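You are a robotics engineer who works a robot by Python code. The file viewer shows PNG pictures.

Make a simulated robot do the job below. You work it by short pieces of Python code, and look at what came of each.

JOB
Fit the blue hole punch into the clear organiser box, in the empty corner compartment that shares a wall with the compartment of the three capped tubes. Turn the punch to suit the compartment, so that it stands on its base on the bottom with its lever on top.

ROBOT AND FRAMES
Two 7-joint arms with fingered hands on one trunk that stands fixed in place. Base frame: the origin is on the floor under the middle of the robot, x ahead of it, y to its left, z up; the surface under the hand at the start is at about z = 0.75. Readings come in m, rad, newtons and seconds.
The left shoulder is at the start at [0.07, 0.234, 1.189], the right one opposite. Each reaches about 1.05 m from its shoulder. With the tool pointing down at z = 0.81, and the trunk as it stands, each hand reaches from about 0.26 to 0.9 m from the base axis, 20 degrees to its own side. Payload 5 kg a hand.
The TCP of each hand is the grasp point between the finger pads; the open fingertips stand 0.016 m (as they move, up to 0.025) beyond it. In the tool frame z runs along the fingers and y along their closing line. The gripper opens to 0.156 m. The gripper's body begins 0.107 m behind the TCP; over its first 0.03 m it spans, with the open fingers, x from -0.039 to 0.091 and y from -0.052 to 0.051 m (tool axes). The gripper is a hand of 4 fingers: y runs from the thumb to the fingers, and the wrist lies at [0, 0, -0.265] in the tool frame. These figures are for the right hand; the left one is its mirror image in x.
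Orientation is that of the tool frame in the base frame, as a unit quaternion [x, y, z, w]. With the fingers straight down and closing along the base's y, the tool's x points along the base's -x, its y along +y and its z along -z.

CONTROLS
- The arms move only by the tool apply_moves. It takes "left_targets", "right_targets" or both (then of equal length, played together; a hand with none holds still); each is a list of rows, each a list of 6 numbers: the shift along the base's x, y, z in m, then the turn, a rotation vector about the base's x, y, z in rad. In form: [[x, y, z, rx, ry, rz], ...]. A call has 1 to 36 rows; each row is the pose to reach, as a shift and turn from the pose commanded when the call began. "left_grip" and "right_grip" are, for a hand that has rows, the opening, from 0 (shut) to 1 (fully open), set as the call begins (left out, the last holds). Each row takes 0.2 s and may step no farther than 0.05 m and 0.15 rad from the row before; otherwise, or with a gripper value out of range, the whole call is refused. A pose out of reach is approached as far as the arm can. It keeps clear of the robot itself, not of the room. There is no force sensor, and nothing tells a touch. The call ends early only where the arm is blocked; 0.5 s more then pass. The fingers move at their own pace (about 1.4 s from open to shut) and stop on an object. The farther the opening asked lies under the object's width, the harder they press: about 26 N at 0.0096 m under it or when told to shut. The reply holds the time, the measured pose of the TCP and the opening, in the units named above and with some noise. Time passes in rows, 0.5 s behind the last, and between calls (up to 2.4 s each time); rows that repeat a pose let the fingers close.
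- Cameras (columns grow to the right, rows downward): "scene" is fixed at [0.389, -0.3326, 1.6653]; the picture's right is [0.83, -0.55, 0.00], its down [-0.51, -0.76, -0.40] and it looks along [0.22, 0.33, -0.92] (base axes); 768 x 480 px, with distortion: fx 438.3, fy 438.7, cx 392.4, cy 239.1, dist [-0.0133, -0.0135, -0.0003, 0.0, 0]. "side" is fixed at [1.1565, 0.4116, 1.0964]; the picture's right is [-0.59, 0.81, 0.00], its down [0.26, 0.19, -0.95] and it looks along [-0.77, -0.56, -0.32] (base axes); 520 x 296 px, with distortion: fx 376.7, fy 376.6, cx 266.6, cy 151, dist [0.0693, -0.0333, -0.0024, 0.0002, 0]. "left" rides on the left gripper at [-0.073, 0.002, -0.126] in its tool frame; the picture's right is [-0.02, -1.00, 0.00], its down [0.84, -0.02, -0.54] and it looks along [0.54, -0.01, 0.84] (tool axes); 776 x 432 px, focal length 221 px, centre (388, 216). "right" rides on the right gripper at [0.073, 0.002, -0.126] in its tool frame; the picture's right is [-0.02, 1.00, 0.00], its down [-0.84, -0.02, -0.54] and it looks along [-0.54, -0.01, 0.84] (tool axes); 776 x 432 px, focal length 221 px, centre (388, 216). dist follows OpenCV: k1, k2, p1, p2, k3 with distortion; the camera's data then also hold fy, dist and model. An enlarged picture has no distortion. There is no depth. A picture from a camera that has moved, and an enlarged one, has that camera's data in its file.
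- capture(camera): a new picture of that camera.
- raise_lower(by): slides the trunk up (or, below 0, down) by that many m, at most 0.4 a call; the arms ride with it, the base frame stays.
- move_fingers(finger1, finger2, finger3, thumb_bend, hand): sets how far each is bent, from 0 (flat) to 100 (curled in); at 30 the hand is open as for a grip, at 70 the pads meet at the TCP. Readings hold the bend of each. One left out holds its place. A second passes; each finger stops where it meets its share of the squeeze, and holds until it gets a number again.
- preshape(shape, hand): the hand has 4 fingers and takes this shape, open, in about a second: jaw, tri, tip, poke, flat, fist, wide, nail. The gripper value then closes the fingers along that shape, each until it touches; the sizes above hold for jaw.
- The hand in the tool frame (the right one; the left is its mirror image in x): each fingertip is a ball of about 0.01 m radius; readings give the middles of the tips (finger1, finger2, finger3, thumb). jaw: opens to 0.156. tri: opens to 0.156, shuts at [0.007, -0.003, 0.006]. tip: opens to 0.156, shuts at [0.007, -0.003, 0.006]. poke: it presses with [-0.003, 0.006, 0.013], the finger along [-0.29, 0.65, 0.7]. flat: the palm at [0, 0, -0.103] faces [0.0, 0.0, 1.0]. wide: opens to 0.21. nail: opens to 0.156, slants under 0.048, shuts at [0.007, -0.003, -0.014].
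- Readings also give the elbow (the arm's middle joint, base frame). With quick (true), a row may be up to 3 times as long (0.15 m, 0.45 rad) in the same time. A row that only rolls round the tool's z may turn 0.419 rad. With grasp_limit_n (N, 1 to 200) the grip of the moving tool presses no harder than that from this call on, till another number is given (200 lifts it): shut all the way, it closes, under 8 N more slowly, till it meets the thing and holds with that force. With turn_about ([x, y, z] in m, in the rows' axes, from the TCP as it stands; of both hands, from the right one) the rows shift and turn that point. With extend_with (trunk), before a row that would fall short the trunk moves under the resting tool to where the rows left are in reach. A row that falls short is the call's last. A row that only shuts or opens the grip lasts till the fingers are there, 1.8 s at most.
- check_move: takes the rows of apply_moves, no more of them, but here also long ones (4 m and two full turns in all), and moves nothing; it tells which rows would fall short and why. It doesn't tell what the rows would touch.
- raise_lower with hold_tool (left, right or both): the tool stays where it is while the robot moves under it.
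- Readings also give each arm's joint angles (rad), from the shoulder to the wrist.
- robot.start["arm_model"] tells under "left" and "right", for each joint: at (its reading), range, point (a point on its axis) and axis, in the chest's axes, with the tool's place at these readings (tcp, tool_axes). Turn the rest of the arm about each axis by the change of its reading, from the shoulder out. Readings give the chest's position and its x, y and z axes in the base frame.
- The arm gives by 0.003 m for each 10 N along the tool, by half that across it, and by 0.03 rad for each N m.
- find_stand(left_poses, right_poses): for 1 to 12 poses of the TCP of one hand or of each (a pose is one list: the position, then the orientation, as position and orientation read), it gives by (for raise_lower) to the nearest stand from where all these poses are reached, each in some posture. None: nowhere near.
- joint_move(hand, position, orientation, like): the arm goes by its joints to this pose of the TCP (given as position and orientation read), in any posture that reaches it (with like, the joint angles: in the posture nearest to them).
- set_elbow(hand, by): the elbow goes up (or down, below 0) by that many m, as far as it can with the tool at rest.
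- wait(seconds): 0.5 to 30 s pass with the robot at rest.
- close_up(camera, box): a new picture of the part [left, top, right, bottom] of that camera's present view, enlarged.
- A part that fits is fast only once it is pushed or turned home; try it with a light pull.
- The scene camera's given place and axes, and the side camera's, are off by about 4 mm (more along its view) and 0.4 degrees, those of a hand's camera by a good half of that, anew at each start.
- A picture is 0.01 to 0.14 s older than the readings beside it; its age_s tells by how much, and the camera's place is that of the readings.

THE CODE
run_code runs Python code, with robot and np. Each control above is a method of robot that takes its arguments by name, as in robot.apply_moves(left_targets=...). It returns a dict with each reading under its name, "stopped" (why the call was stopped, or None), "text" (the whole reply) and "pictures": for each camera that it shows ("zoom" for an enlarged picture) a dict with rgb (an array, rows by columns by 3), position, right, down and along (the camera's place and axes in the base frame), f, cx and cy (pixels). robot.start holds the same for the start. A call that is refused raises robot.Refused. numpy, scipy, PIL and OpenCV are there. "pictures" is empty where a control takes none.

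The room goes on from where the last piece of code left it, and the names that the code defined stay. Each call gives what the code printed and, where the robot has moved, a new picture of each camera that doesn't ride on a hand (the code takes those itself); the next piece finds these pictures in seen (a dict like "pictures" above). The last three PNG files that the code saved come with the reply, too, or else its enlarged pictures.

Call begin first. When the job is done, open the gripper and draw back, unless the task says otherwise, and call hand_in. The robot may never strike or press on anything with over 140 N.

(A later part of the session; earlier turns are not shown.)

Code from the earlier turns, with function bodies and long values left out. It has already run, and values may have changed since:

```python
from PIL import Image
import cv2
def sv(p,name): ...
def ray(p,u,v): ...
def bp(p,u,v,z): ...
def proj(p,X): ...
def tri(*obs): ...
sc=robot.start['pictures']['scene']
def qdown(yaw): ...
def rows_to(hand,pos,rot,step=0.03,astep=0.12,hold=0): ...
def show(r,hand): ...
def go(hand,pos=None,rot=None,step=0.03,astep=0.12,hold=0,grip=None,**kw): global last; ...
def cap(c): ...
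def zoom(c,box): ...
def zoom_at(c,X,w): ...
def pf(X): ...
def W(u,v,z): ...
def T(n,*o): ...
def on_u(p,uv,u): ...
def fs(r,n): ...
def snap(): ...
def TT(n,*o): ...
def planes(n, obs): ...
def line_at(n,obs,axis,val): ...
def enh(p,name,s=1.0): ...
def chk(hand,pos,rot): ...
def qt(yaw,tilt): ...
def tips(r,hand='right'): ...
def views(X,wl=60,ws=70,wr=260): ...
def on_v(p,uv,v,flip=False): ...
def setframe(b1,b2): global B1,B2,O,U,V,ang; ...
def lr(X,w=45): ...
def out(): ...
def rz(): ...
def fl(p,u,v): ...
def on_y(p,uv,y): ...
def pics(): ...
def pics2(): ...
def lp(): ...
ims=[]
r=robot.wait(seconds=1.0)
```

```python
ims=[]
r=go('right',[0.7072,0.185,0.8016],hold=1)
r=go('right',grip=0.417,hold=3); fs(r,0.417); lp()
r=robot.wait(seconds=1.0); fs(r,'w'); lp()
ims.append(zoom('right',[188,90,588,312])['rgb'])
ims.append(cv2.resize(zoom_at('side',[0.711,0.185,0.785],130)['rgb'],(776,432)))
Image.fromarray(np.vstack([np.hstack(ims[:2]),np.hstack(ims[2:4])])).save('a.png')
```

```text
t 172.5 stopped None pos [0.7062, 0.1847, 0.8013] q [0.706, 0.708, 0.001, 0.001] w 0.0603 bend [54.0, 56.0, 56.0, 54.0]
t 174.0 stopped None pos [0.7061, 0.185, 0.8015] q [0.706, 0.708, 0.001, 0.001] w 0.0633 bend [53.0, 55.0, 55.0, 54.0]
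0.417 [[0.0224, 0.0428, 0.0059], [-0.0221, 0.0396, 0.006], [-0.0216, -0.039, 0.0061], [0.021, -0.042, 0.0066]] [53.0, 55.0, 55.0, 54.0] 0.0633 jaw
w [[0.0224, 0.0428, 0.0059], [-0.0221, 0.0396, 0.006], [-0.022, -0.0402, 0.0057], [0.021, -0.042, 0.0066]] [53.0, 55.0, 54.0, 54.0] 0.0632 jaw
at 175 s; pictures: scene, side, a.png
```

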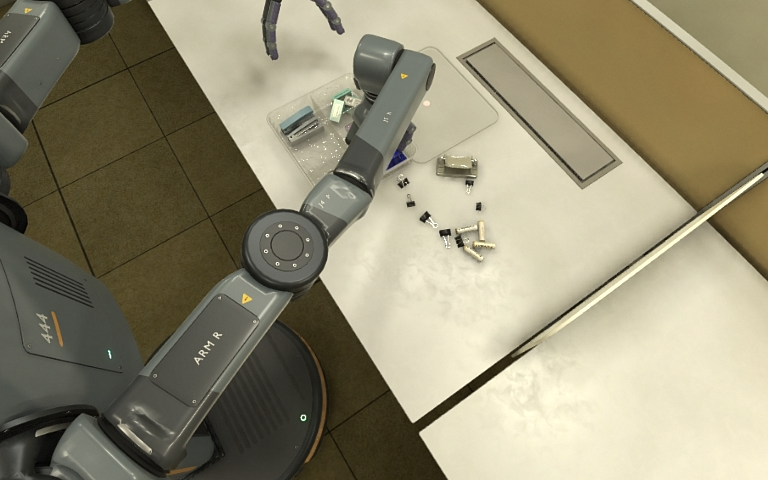

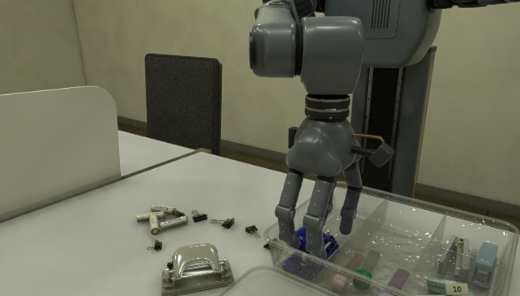

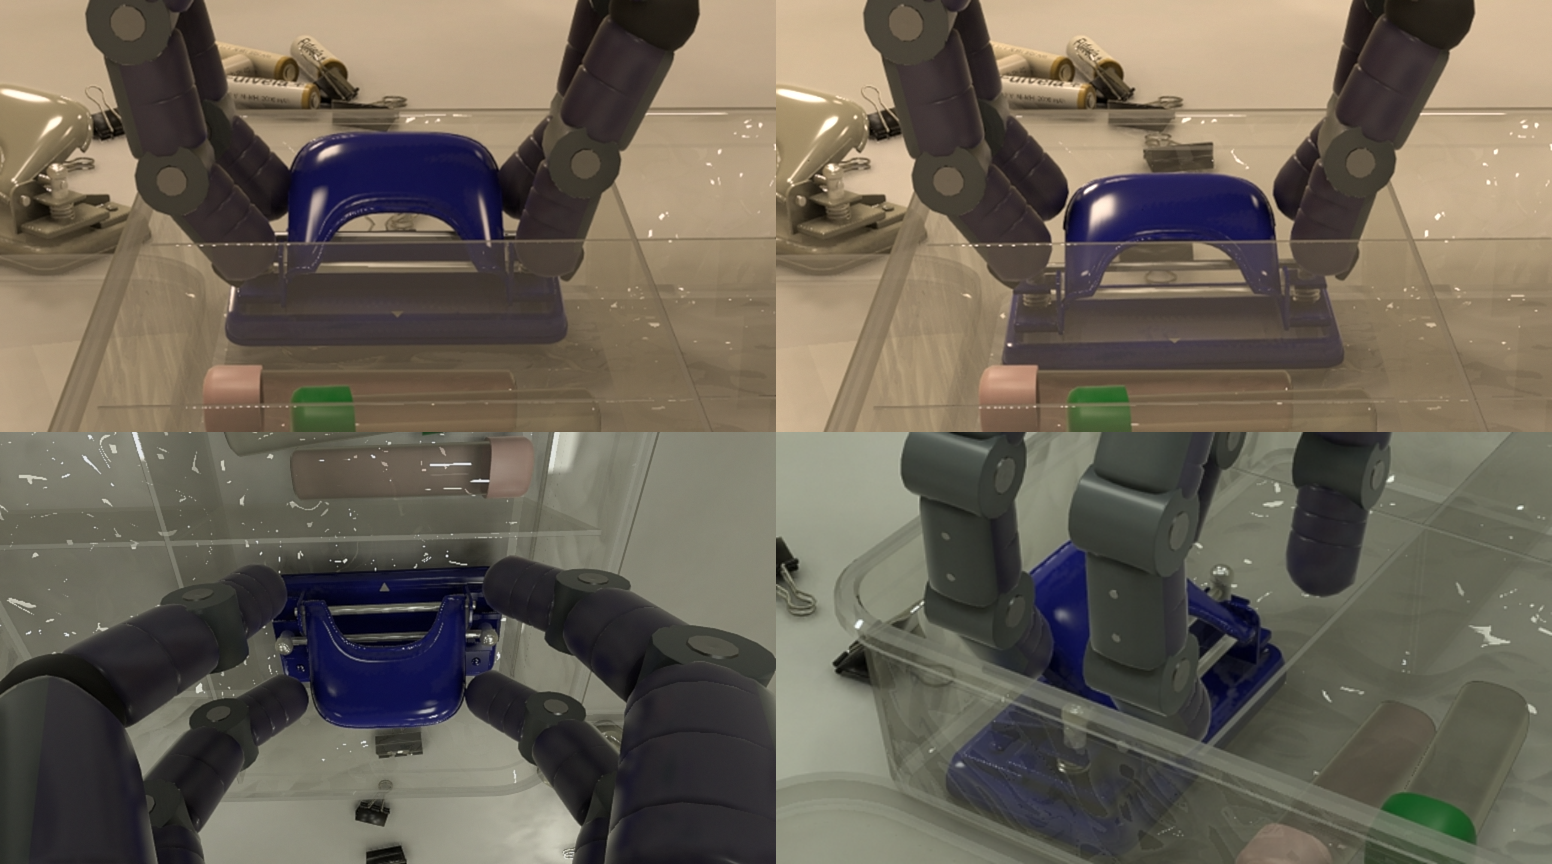

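```python
r=go('right',[0.7072,0.185,0.83],step=0.005)
r=go('right',[0.70,0.18,0.90],step=0.015)
r=go('right',grip=1.0,hold=3)
f1=zoom_at('right',[0.707,0.18,0.77],300); sv(f1,'a.png')
go('right',[0.58,-0.10,0.95],step=0.03)
f2=zoom('scene',[250,60,450,220]); sv(f2,'b.png')
f3=zoom_at('left',[0.709,0.185,0.78],105); Image.fromarray(f3['rgb'][::-1,::-1]).save('c.png')
```

```text
t 177.0 stopped None pos [0.707, 0.1845, 0.8307] q [0.706, 0.708, -0.001, 0.001] w 0.0646 bend [53.0, 53.0, 54.0, 53.0]
t 178.4 stopped None pos [0.6999, 0.1795, 0.8996] q [0.706, 0.708, 0.001, 0.001] w 0.0648 bend [53.0, 53.0, 54.0, 53.0]
t 180.4 stopped None pos [0.6998, 0.1799, 0.8993] q [0.706, 0.708, -0.001, 0.001] w 0.1558 bend [30.0, 30.0, 30.0, 30.0]
t 183.2 stopped None pos [0.5797, -0.0995, 0.9504] q [0.706, 0.708, 0.0, 0.001] w 0.1558 bend [30.0, 30.0, 30.0, 30.0]
at 183 s; pictures: scene, side, a.png, b.png, c.png
```

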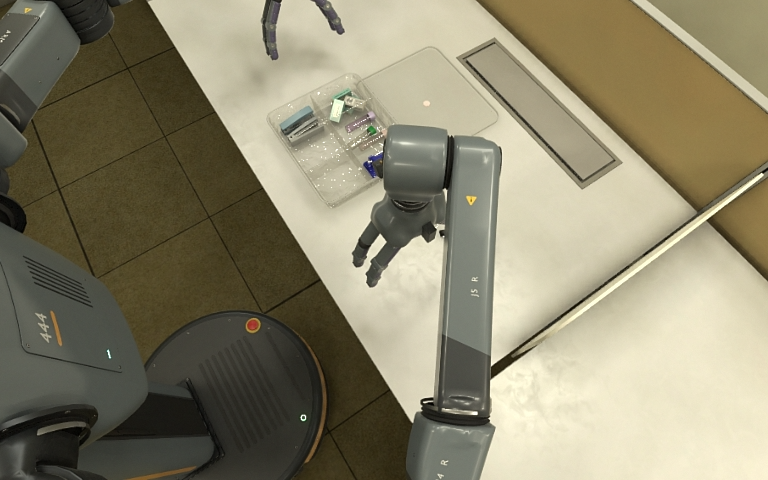

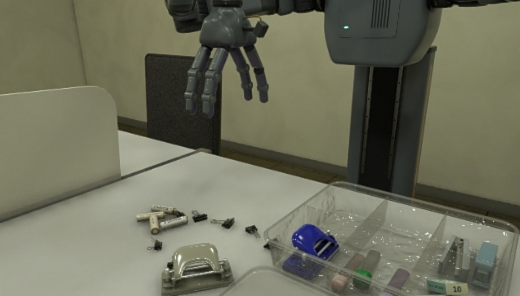

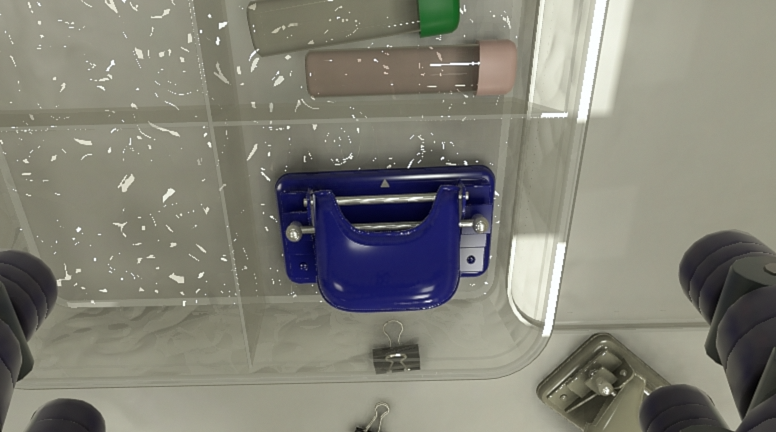

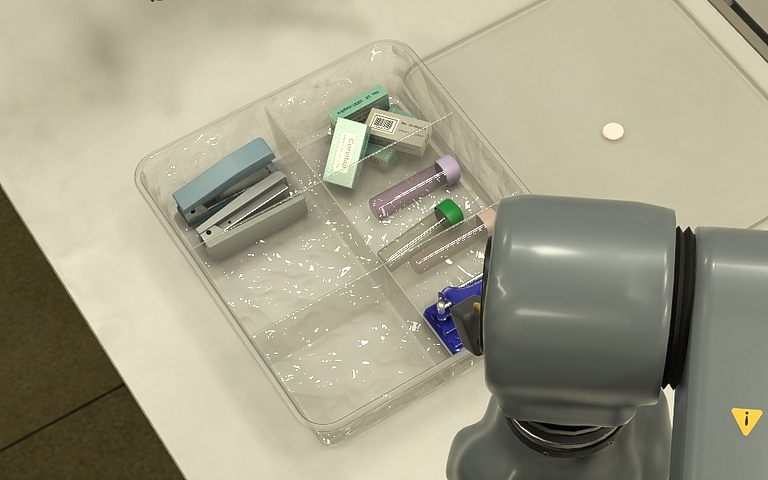

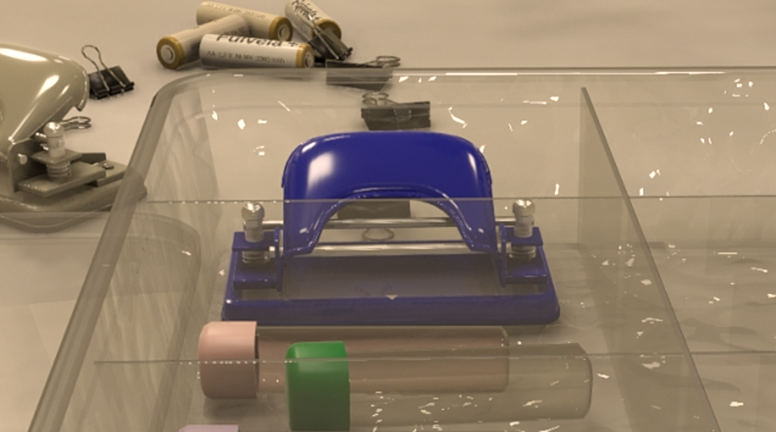

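```python
print('pins',tri((f1,294,232),(f3,*fl(f3,524,210))),tri((f1,481,226),(f3,*fl(f3,252,211))))
go('right',[0.48,-0.27,1.0],step=0.03)
go('left',[0.64,0.52,0.98],step=0.03)
robot.wait(seconds=2)
e=cap('scene')
a=sc['rgb'][60:290,250:520]; b=e['rgb'][60:290,250:520]
Image.fromarray(cv2.resize(np.hstack([a,b]),None,fx=2.8,fy=2.8,interpolation=cv2.INTER_CUBIC)).save('a.png')
```

```text
pins (array([0.6663, 0.1767, 0.7781]), [0.0005, 0.0005]) (array([0.7475, 0.1777, 0.7787]), [0.0007, 0.0007])
t 185.2 stopped None pos [0.4809, -0.2692, 1.0005] q [0.706, 0.708, 0.0, 0.001] w 0.1558 bend [30.0, 30.0, 30.0, 30.0]
t 186.8 stopped None pos [0.6395, 0.5208, 0.9816] q [-0.661, 0.719, -0.147, -0.157] w 0.156 bend [30.0, 30.0, 30.0, 30.0]
at 189 s; pictures: scene, side, a.png
```

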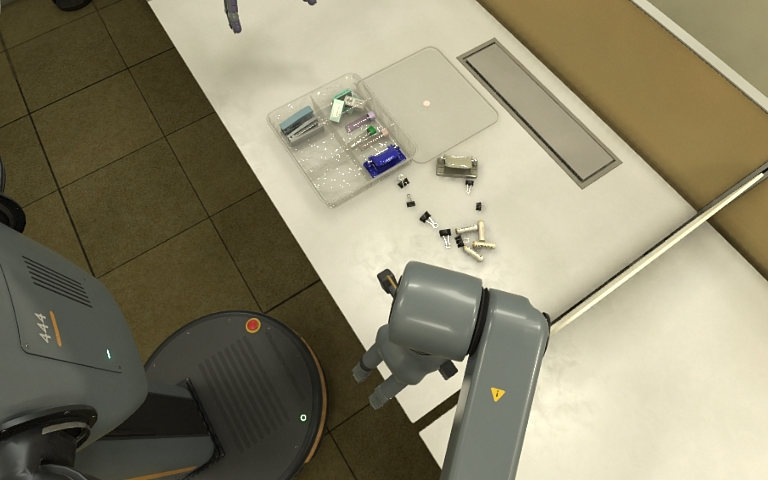

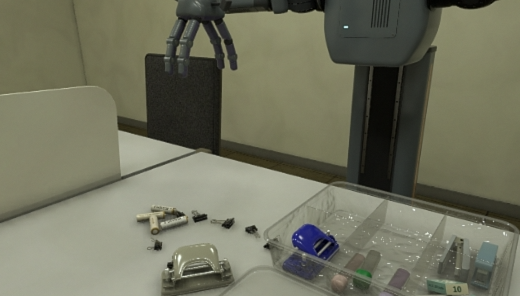

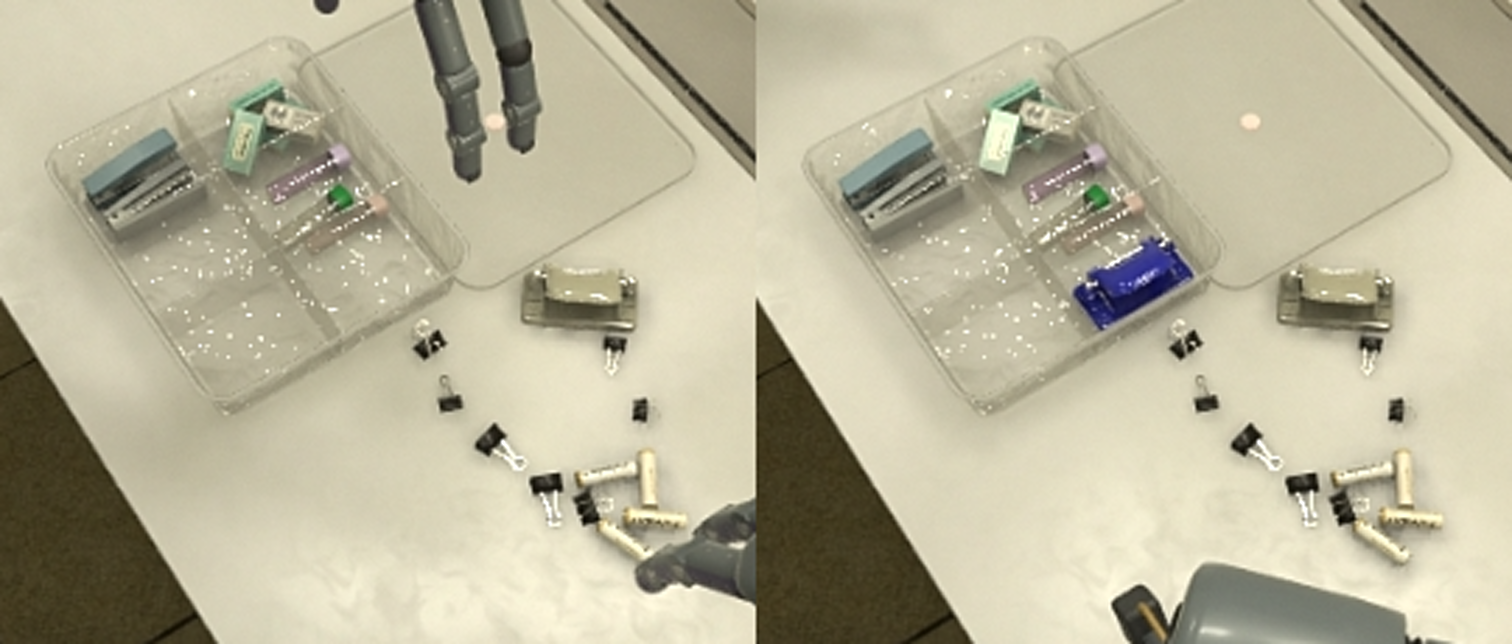

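Request:
hand_in()

```text
Handed in.
```

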